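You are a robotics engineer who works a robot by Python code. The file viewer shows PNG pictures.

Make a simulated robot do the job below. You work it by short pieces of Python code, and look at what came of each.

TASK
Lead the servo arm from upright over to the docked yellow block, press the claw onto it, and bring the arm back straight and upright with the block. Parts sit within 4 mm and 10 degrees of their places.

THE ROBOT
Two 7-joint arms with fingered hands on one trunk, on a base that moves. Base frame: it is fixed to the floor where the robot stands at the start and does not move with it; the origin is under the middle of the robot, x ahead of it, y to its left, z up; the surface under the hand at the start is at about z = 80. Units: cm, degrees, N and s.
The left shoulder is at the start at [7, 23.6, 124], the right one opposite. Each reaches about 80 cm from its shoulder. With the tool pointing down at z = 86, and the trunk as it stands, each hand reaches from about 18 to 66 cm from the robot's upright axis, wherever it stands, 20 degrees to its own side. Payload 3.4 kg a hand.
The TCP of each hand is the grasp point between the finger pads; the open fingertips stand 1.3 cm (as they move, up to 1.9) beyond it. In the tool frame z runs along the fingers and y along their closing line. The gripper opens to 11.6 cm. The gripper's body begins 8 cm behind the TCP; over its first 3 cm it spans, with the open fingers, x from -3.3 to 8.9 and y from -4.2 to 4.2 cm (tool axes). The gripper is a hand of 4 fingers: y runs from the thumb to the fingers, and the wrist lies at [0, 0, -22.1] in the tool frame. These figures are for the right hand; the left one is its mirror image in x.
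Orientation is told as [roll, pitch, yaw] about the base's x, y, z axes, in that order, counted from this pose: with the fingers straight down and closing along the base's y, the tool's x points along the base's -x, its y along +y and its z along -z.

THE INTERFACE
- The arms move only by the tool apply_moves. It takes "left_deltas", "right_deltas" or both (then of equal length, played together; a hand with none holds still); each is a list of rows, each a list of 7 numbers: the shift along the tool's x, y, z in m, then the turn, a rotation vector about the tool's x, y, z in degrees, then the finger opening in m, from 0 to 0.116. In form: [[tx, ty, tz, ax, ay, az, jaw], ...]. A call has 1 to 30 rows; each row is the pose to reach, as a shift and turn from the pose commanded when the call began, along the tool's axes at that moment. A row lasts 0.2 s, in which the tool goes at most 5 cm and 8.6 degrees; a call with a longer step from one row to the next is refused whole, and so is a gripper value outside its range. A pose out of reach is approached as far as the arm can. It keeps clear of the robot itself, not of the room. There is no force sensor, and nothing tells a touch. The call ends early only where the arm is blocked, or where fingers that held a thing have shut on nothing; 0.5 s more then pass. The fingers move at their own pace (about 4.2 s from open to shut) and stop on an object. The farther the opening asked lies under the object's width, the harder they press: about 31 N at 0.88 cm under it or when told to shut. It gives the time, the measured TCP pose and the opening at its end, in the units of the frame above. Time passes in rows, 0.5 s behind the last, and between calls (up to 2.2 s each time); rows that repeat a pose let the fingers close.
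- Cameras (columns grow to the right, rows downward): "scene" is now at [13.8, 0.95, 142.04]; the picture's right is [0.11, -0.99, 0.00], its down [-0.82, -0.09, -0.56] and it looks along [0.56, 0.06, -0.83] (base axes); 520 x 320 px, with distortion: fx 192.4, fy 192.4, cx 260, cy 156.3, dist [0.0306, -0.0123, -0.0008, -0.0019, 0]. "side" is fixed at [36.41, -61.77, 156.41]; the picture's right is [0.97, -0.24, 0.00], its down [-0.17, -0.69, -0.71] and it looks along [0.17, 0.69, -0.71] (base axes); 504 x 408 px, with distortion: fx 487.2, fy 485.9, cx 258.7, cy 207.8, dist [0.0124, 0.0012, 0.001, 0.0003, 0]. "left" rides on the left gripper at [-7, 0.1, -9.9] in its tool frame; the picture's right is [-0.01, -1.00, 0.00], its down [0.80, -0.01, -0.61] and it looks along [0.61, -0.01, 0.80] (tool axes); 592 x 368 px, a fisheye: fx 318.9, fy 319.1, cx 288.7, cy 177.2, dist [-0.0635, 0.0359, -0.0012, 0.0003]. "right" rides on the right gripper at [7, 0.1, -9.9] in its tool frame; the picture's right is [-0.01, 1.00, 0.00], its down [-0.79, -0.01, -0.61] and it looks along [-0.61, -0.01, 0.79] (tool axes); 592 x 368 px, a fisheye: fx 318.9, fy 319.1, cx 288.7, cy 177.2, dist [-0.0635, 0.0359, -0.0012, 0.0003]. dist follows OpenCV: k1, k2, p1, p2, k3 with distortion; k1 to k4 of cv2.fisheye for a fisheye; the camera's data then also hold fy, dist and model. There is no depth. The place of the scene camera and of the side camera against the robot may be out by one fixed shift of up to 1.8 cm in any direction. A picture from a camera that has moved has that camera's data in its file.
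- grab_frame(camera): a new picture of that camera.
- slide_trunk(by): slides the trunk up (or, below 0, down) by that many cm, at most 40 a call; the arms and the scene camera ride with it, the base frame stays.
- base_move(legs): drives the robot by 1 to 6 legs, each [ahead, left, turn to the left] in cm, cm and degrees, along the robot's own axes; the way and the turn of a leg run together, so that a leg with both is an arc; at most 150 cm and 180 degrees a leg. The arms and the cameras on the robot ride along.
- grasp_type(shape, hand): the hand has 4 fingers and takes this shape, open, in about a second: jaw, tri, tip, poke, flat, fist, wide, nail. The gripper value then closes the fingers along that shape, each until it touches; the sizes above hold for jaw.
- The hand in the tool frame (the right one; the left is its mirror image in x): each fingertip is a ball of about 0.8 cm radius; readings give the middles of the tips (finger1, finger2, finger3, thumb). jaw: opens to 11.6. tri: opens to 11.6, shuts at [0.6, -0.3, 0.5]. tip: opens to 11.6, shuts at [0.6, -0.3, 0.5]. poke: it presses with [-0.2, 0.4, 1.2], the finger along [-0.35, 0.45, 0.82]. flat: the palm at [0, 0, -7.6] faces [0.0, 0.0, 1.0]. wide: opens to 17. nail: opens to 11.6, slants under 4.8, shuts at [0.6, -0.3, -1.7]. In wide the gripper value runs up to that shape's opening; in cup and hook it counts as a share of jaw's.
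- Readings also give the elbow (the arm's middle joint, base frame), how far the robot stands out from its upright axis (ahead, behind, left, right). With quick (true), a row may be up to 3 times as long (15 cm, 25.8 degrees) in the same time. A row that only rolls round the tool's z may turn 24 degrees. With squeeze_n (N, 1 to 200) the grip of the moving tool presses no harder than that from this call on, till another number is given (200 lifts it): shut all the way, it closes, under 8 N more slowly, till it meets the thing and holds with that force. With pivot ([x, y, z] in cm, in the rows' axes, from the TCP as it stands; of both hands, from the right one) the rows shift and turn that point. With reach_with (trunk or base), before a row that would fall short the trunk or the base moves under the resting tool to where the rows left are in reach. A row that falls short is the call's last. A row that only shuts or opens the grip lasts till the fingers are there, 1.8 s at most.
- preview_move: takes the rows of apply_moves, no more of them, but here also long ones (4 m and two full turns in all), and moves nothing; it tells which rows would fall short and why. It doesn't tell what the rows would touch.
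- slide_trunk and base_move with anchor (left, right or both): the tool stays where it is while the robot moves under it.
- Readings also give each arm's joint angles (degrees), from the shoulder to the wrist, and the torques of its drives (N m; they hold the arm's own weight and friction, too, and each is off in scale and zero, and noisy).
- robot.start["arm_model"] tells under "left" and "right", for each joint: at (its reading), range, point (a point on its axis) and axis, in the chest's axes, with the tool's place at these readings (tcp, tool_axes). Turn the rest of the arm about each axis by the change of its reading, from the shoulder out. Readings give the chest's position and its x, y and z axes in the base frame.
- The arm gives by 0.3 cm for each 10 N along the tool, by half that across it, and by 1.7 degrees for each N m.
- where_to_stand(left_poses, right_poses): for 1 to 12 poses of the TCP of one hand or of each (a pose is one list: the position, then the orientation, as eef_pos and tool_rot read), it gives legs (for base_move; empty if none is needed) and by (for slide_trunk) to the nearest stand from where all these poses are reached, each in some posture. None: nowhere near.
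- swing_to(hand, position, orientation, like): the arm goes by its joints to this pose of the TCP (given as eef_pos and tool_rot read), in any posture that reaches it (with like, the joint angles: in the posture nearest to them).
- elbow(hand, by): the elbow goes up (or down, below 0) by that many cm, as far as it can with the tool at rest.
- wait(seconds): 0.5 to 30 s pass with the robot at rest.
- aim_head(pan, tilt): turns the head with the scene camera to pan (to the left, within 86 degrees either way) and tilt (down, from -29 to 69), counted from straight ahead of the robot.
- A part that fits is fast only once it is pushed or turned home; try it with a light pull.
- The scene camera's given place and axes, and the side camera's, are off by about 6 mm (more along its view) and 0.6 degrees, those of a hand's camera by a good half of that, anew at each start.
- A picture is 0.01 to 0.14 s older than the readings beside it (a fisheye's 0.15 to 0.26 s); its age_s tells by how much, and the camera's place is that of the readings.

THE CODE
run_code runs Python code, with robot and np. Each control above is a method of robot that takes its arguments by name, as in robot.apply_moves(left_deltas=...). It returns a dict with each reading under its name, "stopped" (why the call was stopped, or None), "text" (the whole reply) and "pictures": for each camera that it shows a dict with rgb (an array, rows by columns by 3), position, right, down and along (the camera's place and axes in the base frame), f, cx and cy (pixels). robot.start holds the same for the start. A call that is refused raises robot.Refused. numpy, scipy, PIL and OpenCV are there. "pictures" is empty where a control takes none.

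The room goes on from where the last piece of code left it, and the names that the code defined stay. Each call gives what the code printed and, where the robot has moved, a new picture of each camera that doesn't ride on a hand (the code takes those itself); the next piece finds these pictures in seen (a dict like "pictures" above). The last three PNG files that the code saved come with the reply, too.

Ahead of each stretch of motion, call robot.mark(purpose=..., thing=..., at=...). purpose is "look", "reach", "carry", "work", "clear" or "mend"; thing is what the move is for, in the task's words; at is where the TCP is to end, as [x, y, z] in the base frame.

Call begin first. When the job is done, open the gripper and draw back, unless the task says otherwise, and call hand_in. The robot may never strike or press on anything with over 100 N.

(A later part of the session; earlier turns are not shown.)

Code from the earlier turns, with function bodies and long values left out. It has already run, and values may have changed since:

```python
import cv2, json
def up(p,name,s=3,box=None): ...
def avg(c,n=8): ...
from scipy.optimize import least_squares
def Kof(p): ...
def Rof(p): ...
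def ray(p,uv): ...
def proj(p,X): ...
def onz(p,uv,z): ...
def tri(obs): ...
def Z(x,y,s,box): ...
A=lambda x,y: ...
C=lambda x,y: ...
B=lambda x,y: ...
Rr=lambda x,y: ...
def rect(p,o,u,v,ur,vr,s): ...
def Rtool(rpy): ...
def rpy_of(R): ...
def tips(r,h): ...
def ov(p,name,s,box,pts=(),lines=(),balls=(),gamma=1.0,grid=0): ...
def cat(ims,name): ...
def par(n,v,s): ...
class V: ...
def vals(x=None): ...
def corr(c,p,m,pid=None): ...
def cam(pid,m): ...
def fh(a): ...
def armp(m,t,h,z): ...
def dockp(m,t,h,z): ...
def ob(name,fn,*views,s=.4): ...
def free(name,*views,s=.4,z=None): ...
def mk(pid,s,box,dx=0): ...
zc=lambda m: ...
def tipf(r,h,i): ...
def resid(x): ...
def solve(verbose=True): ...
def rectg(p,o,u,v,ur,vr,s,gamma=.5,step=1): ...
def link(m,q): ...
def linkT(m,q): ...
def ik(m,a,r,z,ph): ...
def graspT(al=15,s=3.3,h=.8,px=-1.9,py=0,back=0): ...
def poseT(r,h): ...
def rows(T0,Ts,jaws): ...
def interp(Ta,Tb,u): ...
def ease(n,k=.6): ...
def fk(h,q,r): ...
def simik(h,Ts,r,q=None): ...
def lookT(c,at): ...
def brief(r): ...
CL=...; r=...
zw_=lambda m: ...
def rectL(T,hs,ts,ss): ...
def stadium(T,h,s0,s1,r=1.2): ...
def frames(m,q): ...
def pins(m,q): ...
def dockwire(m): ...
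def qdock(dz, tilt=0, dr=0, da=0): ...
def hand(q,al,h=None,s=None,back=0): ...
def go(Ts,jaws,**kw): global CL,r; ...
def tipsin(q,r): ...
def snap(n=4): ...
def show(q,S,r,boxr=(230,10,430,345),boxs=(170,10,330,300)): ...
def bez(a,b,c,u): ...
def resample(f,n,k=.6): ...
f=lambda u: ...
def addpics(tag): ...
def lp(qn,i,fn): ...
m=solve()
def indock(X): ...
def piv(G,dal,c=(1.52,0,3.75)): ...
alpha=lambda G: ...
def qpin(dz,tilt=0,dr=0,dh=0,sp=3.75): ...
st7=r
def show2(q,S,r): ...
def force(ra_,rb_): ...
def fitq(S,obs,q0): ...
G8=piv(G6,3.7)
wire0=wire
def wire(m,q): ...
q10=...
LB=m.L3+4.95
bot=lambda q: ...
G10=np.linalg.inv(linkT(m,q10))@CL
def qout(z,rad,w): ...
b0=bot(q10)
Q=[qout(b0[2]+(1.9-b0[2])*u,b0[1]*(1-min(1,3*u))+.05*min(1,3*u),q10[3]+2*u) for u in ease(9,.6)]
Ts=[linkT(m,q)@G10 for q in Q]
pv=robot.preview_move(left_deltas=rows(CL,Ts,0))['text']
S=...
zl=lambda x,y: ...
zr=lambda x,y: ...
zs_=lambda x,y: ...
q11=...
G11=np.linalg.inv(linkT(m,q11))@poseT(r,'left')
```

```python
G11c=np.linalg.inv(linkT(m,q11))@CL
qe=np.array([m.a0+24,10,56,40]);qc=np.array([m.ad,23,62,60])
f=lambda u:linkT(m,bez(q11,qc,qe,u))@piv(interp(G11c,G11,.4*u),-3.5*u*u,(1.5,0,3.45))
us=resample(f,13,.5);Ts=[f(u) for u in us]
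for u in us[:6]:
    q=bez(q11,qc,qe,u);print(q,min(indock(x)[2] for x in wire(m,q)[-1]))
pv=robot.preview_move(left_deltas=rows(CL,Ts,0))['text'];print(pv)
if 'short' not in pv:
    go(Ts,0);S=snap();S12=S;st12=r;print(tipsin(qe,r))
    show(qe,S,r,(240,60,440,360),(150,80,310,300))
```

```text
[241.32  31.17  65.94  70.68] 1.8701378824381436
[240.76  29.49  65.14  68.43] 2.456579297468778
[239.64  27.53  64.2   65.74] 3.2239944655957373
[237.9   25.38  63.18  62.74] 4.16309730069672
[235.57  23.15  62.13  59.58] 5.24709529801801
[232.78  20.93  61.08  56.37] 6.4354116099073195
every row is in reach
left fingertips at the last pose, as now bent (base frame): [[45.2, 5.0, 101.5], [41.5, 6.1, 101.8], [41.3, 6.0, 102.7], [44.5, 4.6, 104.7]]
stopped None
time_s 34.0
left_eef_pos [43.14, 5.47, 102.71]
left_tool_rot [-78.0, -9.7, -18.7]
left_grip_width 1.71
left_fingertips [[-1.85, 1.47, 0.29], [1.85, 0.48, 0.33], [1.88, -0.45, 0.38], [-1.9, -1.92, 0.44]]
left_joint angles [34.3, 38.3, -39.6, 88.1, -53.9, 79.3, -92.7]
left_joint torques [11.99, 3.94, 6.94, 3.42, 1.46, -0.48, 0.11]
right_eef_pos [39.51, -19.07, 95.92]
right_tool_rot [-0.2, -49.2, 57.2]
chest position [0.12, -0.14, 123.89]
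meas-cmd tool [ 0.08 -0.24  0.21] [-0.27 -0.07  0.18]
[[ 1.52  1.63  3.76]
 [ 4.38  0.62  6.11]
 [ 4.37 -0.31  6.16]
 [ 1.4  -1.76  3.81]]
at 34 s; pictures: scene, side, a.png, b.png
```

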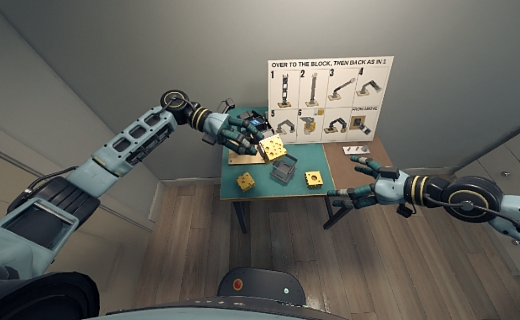

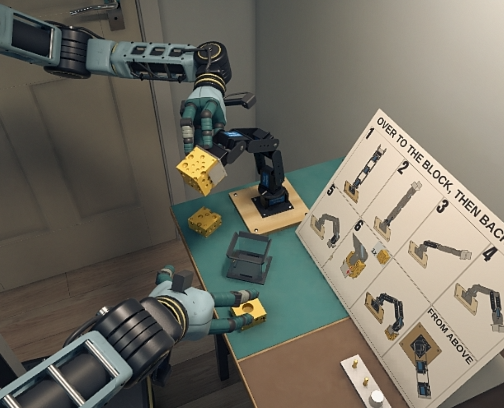

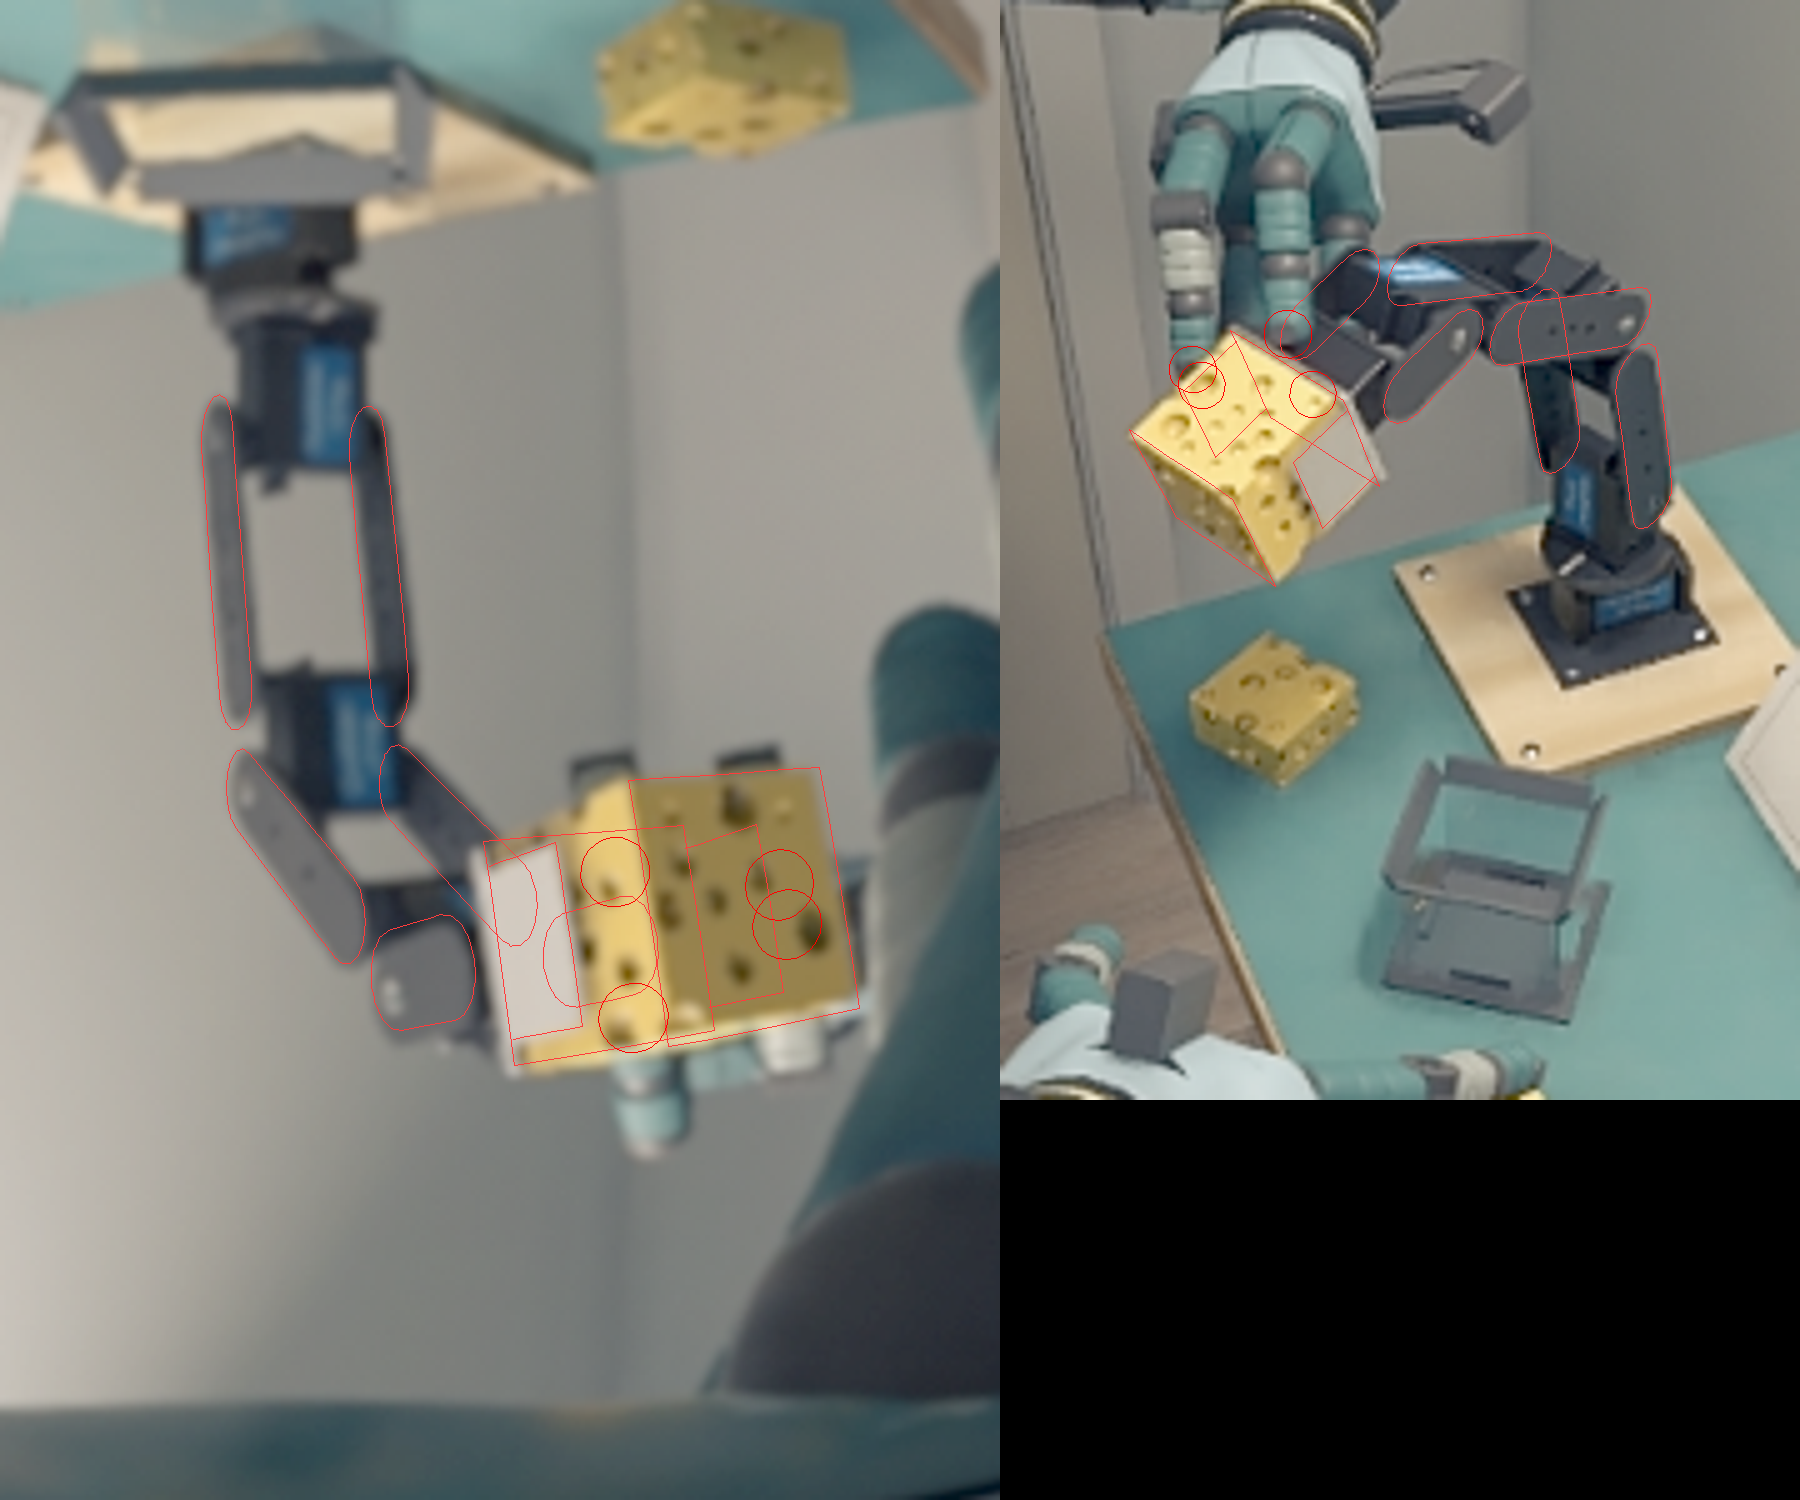

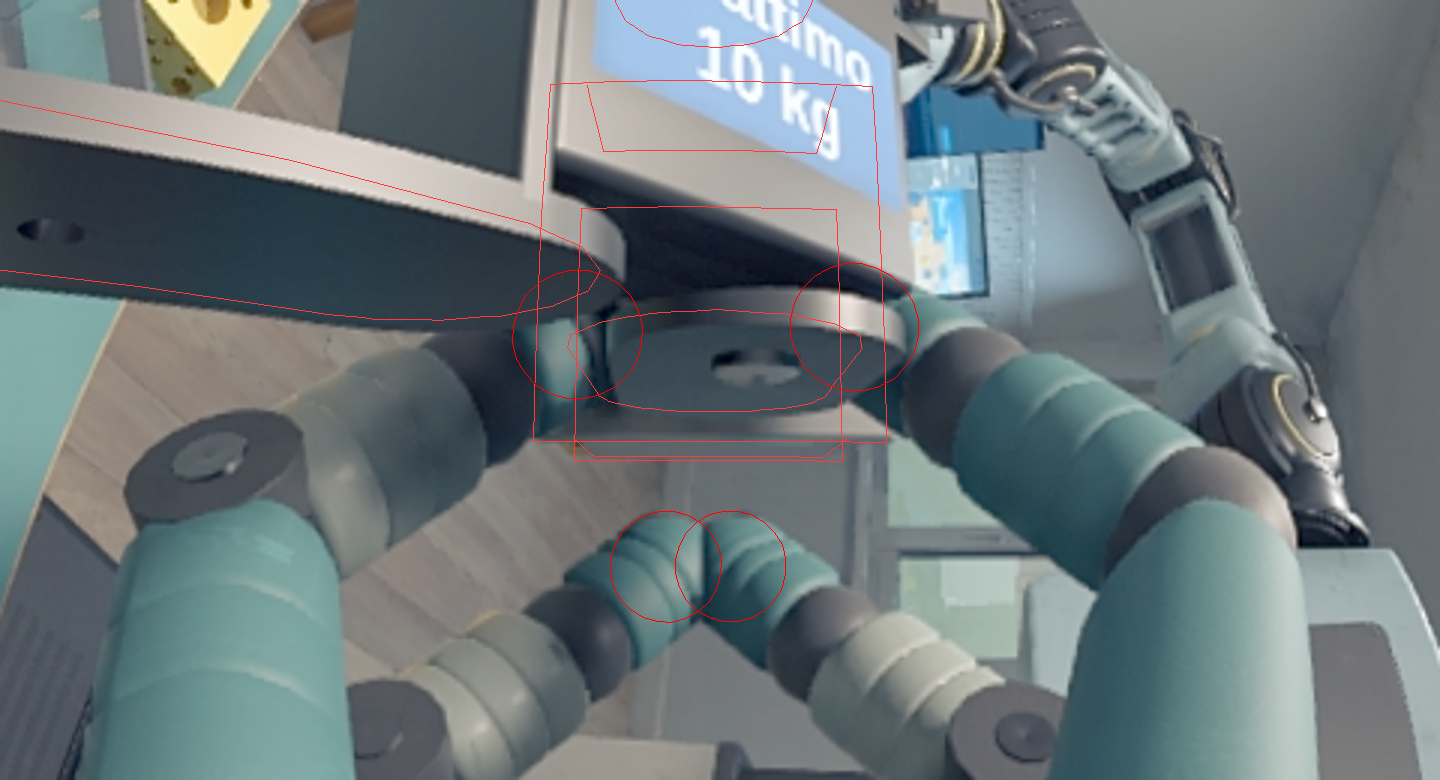

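```python
zr=lambda x,y:Z(x,y,5,(240,60));zs_=lambda x,y:Z(x-1000,y,5,(150,80))
q12=fitq(S,[('left',2,[m.wl,0,0],zl(755,374)),('side',2,[-m.wp,0,0],zs_(1459,336)),('side',1,[-m.wp,0,0],zs_(1627,323)),
 ('right',2,[-m.wp,0,0],zr(391,993)),('right',1,[-m.wp,0,0],zr(246,793)),('right',2,[-m.jh,m.jt,m.L3+m.jl],zr(557,843)),('right',2,[-m.jh,-m.jt,m.L3+m.jl],zr(583,1028)),
 ('side',2,[2.49,-2.49,LB],zs_(1130,434)),('right',2,[2.49,2.49,LB],zr(815,770))],qe)
tp=tipsin(q12,r);print(tp)
G12=np.linalg.inv(linkT(m,q12))@CL;c12=tp[[0,3]].mean(0);print(alpha(G12))
qf=np.array([m.a0+.5,1.2,45,3])
f=lambda u:linkT(m,q12+(qf-q12)*u)@piv(G12,(46-alpha(G12))*min(1,1.4*u),c12)
us=resample(f,13,.6);Ts=[f(u) for u in us]
pv=robot.preview_move(left_deltas=rows(CL,Ts,0))['text'];print(pv)
if 'short' not in pv and tp[[0,3],2].min()>3.0 and np.abs(q12-qe).max()<8:
    go(Ts,0);S=snap();S13=S;st13=r;print(tipsin(qf,r))
    show(qf,S,r,(255,90,455,368),(150,20,310,240))
```

```text
q [213.39  11.52  52.16  44.39] 108.07277474552254 res [ 0.   0.   0.3  0.5  0.4  0.2 -0.2  0.4 -1.1 -0.6 -0.5  0.5  0.3  0.2 -0.5 -0.2  0.3 -0.7]
[[ 1.53  1.82  3.81]
 [ 4.39  0.73  6.12]
 [ 4.38 -0.21  6.13]
 [ 1.41 -1.57  3.74]]
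51.088441899961104
every row is in reach
left fingertips at the last pose, as now bent (base frame): [[46.1, 10.9, 108.1], [44.3, 13.4, 110.5], [45.0, 13.5, 111.2], [48.3, 11.2, 110.5]]
stopped None
time_s 37.1
left_eef_pos [46.01, 12.25, 109.93]
left_tool_rot [-124.3, 28.4, -44.9]
left_grip_width 1.71
left_fingertips [[-1.85, 1.47, 0.29], [1.85, 0.48, 0.33], [1.88, -0.45, 0.38], [-1.81, -1.95, 0.35]]
left_joint angles [40.3, 25.8, -39.4, 54.4, -19.1, 107.4, -58.1]
left_joint torques [12.39, 3.01, 5.07, 3.18, 1.5, -0.42, 0.04]
right_eef_pos [39.5, -19.07, 95.92]
right_tool_rot [-0.2, -49.2, 57.2]
chest position [0.11, -0.13, 123.89]
meas-cmd tool [ 0.04 -0.11  0.25] [-0.42 -0.11  0.14]
[[ 1.47  1.94  3.83]
 [ 4.11  0.85  6.38]
 [ 4.1  -0.08  6.4 ]
 [ 1.47 -1.48  3.74]]
at 37 s; pictures: scene, side, a.png, b.png
```

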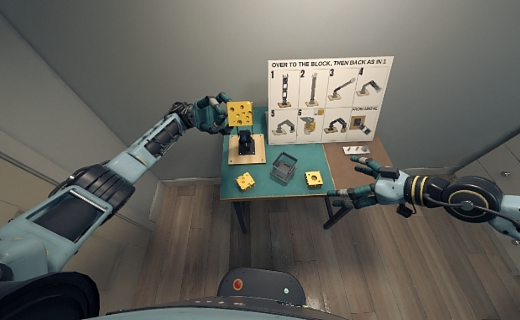

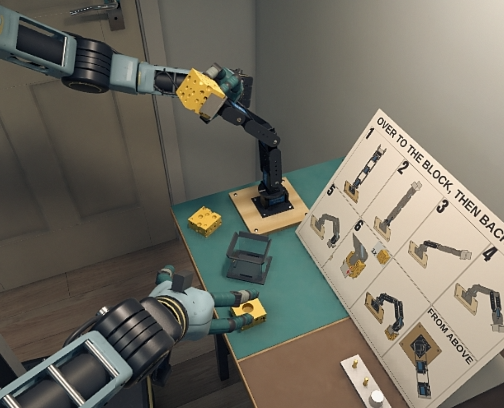

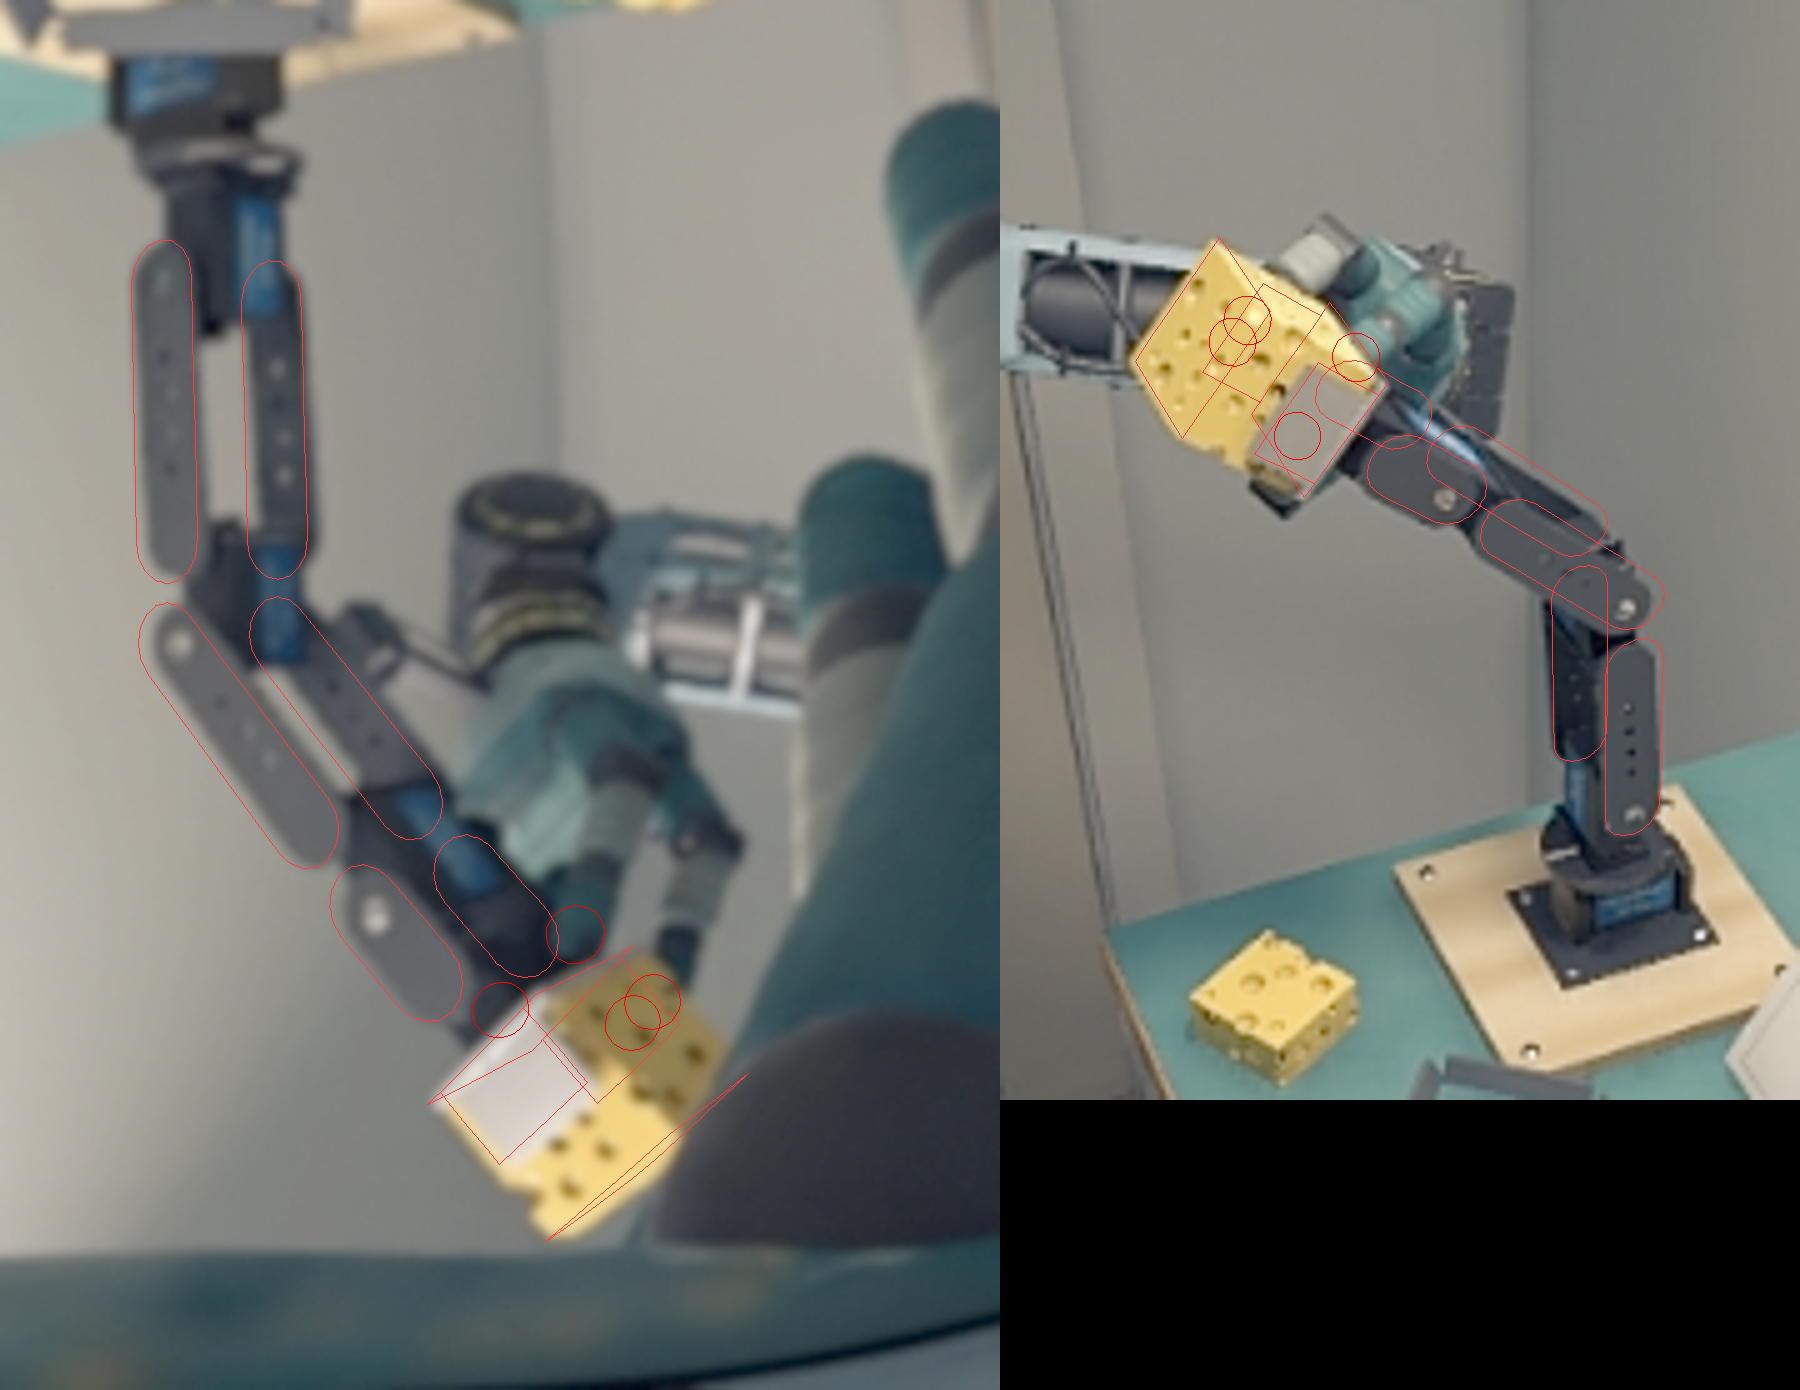

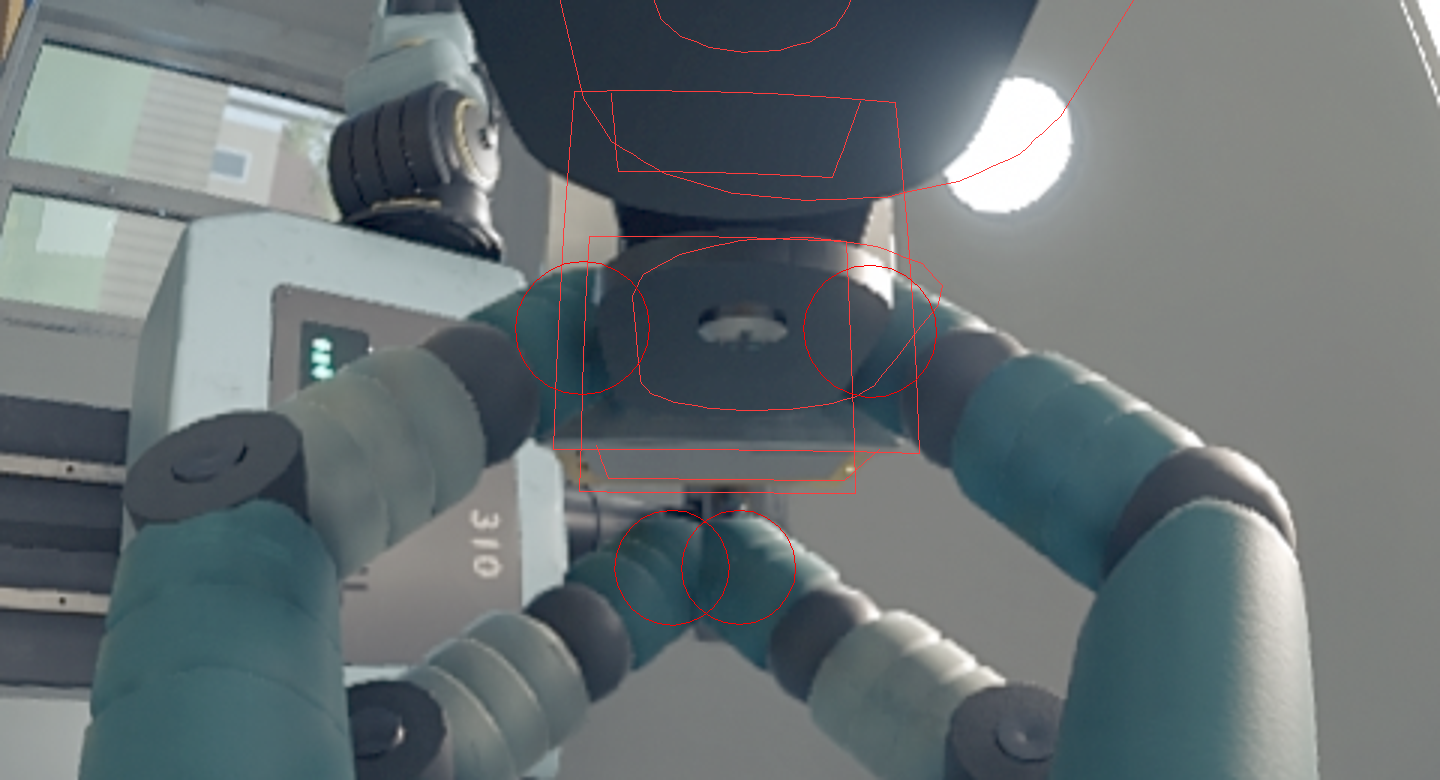

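```python
zr=lambda x,y:Z(x,y,5,(255,90));zs_=lambda x,y:Z(x-1000,y,5,(150,20))
q13=fitq(S,[('left',2,[m.wl,0,0],zl(743,333)),('side',2,[-m.wp,0,0],zs_(1445,498)),('side',1,[-m.wp,0,0],zs_(1627,608)),
 ('right',2,[-m.wp,0,0],zr(376,917)),('right',1,[-m.wp,0,0],zr(181,645)),('right',2,[-m.jh,m.jt,m.L3+m.jl],zr(597,1087)),('right',2,[-m.jh,-m.jt,m.L3+m.jl],zr(508,1170)),
 ('side',2,[2.49,-2.49,LB],zs_(1217,237)),('side',2,[2.49,2.49,LB],zs_(1128,361))],qf)
tp=tipsin(q13,r);print(tp);qup=np.array([m.a0,0,0,0])
cat([ov(cam('sd1',m),None,12,(250,125,295,220),gamma=.6,lines=wire0(m,qup)),ov(S['side'],None,12,(250,125,295,220),gamma=.6,lines=wire(m,q13))],'a.png')
cat([ov(cam('r1',m),None,10,(270,105,335,245),gamma=.6,lines=wire0(m,qup)),ov(S['right'],None,10,(270,105,335,245),gamma=.6,lines=wire(m,q13))],'b.png')
ov(S['left'],'c.png',3,(50,0,530,260),lines=wire(m,q13),gamma=.6)
```

```text
q [190.27   3.74  42.4    1.66] 47.80172344335907 res [ 0.1  0.1  0.   0.7 -0.1  0.2 -0.4 -0.9 -1.1 -0.   0.2  0.9 -0.2  0.2 -1.1 -0.  -0.5 -0.3]
[[ 1.55  1.71  3.44]
 [ 4.2   0.67  6.01]
 [ 4.18 -0.26  6.04]
 [ 1.54 -1.71  3.44]]
at 37 s; pictures: a.png, b.png, c.png
```

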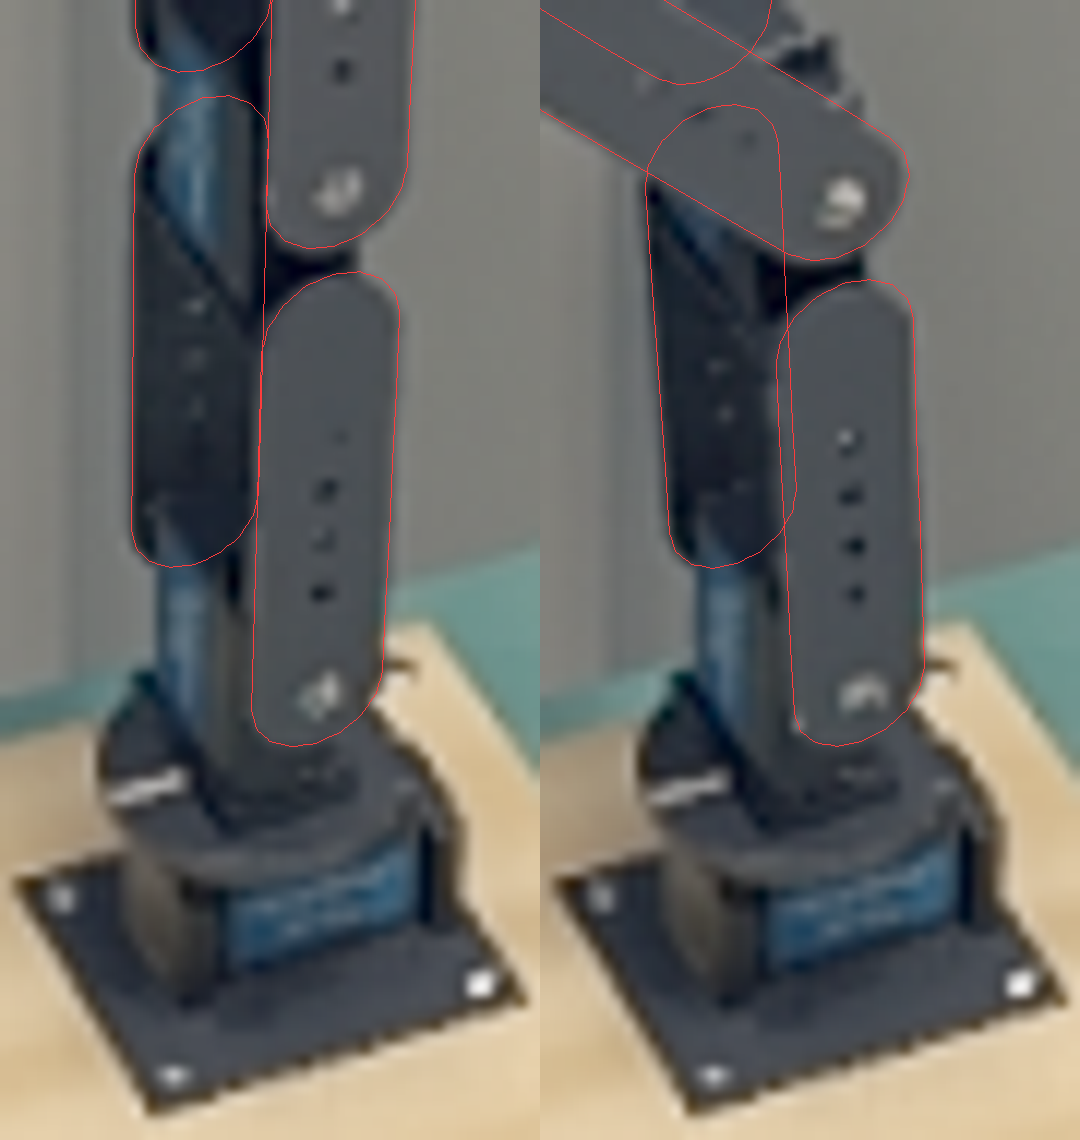

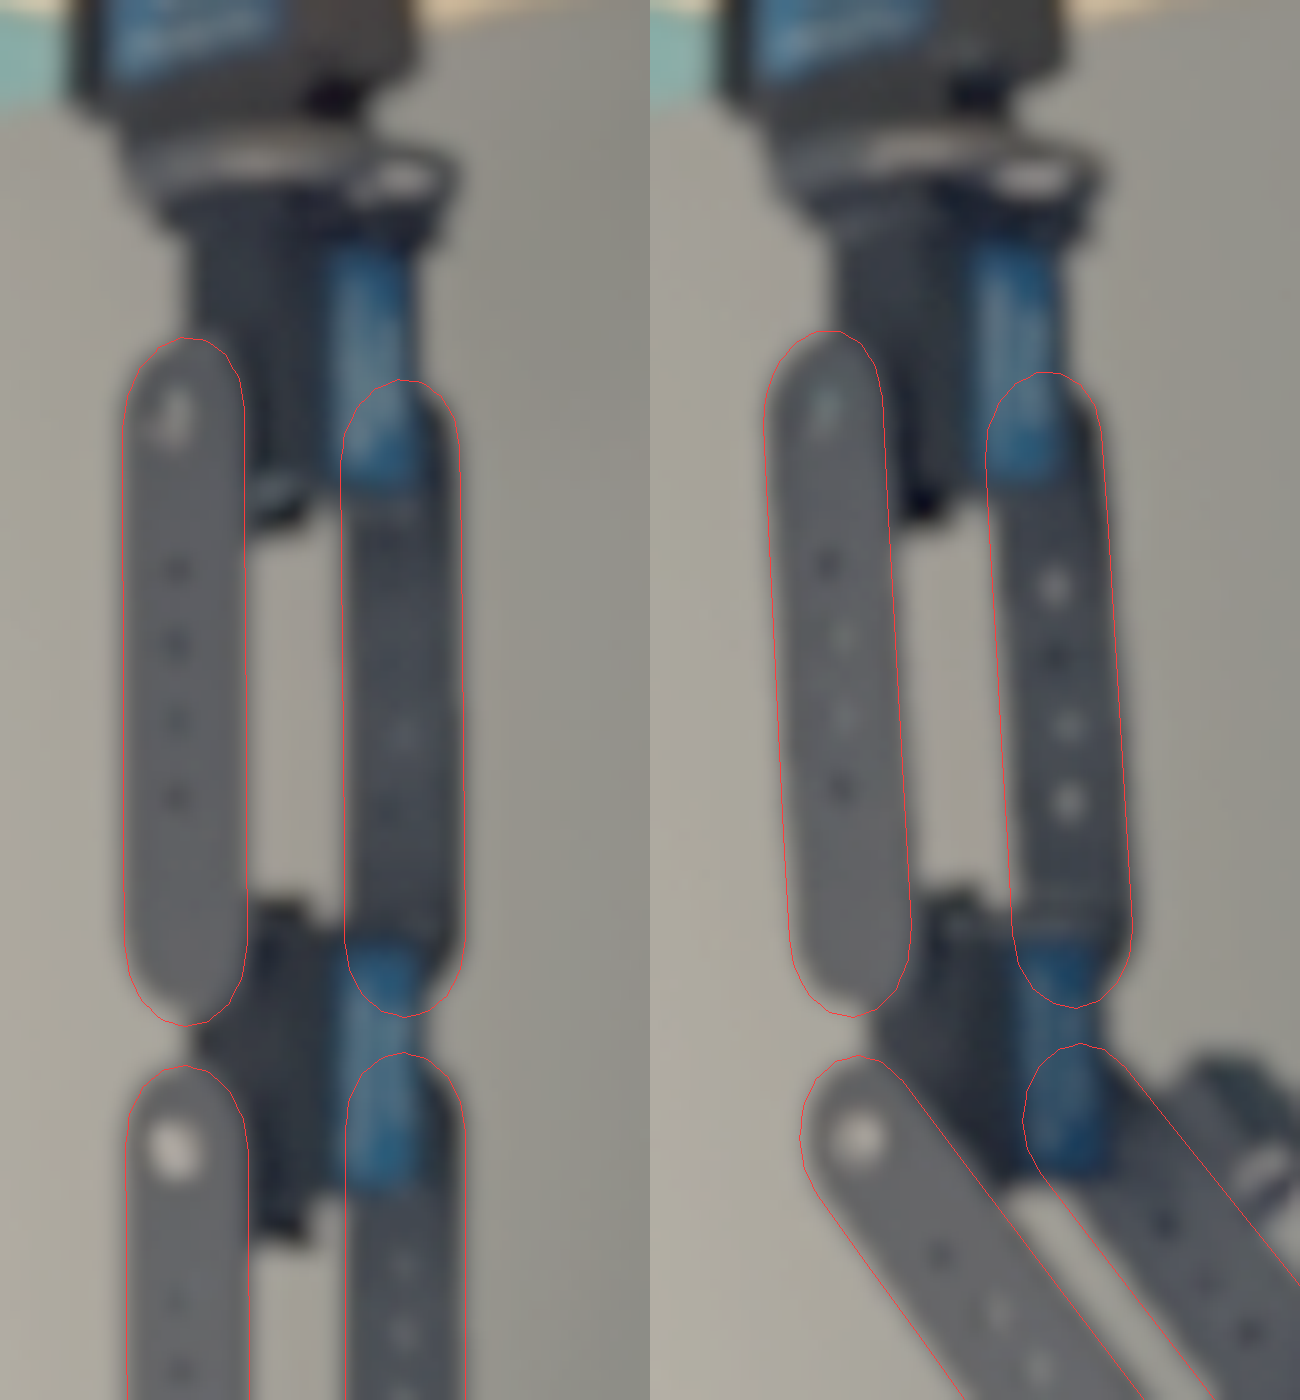

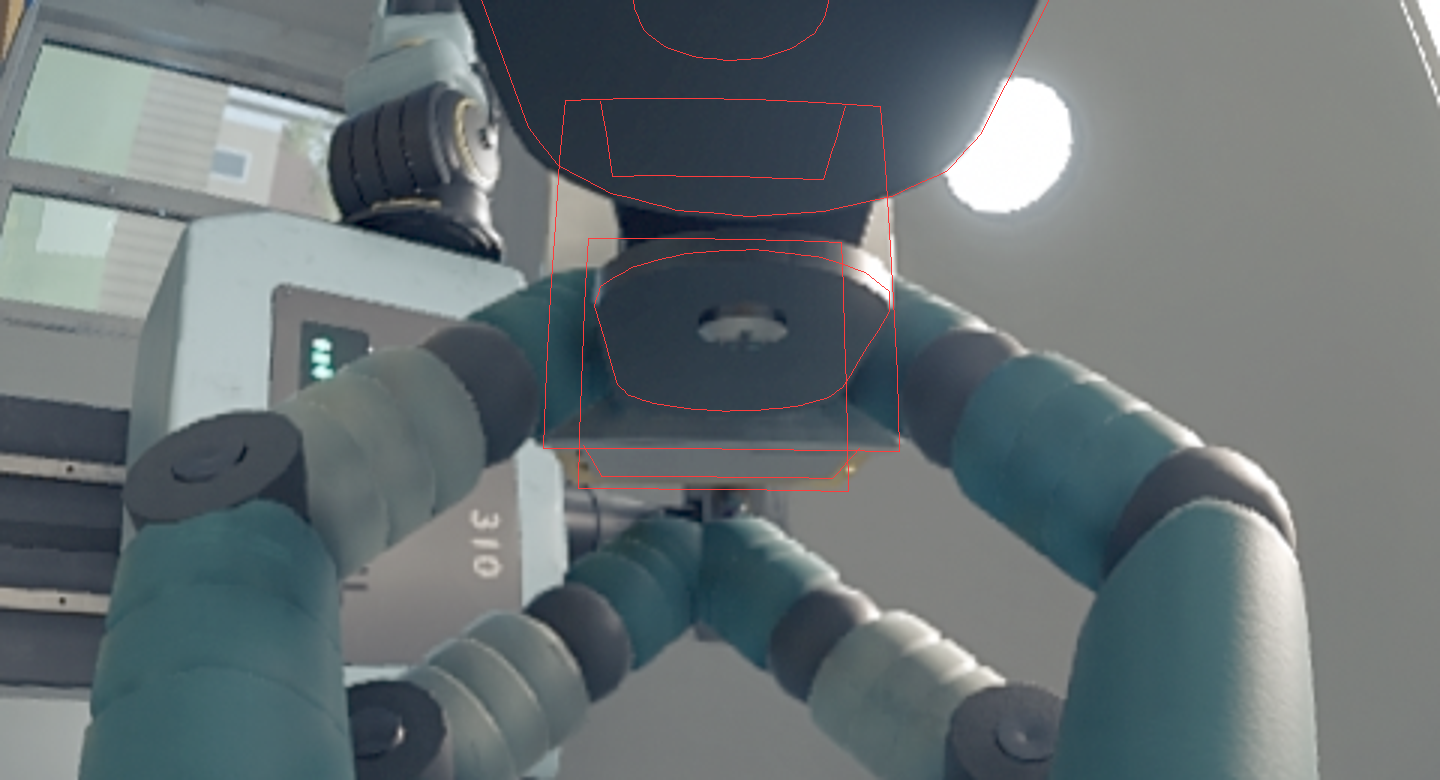

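```python
G13=np.linalg.inv(linkT(m,q13))@CL
qg=np.array([m.a0+.1,-.2,39.5,.3])
Ts=[linkT(m,q13+(qg-q13)*u)@G13 for u in ease(5,.7)]
go(Ts,0);S=snap();S14=S;st14=r;force(st13,r)
def blob(p,uv,rad):
    g=p['rgb'].astype(float).mean(2);uv=np.array(uv,float)
    gs=cv2.GaussianBlur(g,(0,0),rad/2.5)-cv2.GaussianBlur(g,(0,0),rad/1.2)
    Y,X=np.mgrid[:g.shape[0],:g.shape[1]]
    k=np.argmax(np.where(np.hypot(X-uv[0],Y-uv[1])<rad*.9,gs,-1e9));uv=np.array([X.ravel()[k],Y.ravel()[k]],float)
    for i in range(4):
        d=np.hypot(X-uv[0],Y-uv[1]);bg=np.percentile(g[(d>rad*.85)&(d<rad*1.15)],40);pk=g[d<rad*.6].max()
        w=np.clip((g-bg)/(pk-bg)-.1,0,.45)*(d<rad);uv=np.array([(w*X).sum(),(w*Y).sum()])/w.sum()
    return uv
def show3(q,S,boxr,boxs):
    cat([ov(S['right'],None,6,boxr,lines=wire(m,q),gamma=.6),ov(S['side'],None,8,boxs,lines=wire(m,q),gamma=.6)],'a.png')
    ov(S['left'],'b.png',3,(50,0,530,260),lines=wire(m,q),gamma=.6)
show3(qg,S,(270,110,410,360),(180,45,295,220))
for c,rad,p0 in(('side',3,cam('sd1',m)),('right',4,cam('r1',m))):
    for i in(1,2):
        u0=proj(p0,pins(m,qup)[i]);u1=proj(S[c],pins(m,qg)[i]);print(c,i,blob(p0,u0,rad)-u0,blob(S[c],u1,rad)-u1)
```

```text
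stopped None
time_s 38.8
left_eef_pos [47.8, 12.72, 111.04]
left_tool_rot [-132.7, 32.9, -49.8]
left_grip_width 1.67
left_fingertips [[-1.85, 1.47, 0.29], [1.85, 0.48, 0.33], [1.88, -0.45, 0.38], [-1.92, -1.95, 0.45]]
left_joint angles [41.3, 24.5, -39.0, 51.3, -14.9, 106.0, -50.5]
left_joint torques [12.55, 3.37, 4.77, 3.14, 1.34, -0.5, 0.06]
right_eef_pos [39.48, -19.05, 95.93]
right_tool_rot [-0.2, -49.2, 57.3]
chest position [0.09, -0.12, 123.89]
meas-cmd tool [0.05 0.17 0.25] [-0.03 -0.15  0.1 ]
F h,f,z -0.30966402039803725 0.13935488571920868 -0.5956688069283813 res [ 0.38  0.39 -0.12  0.09 -0.03 -0.01  0.01]
side 1 [-0.21  0.1 ] [-1.04  0.55]
side 2 [-0.07 -0.44] [-0.43 -0.37]
right 1 [-0.28  0.1 ] [1.24 0.8 ]
right 2 [0.01 0.46] [1.56 0.51]
at 39 s; pictures: scene, side, a.png, b.png
```

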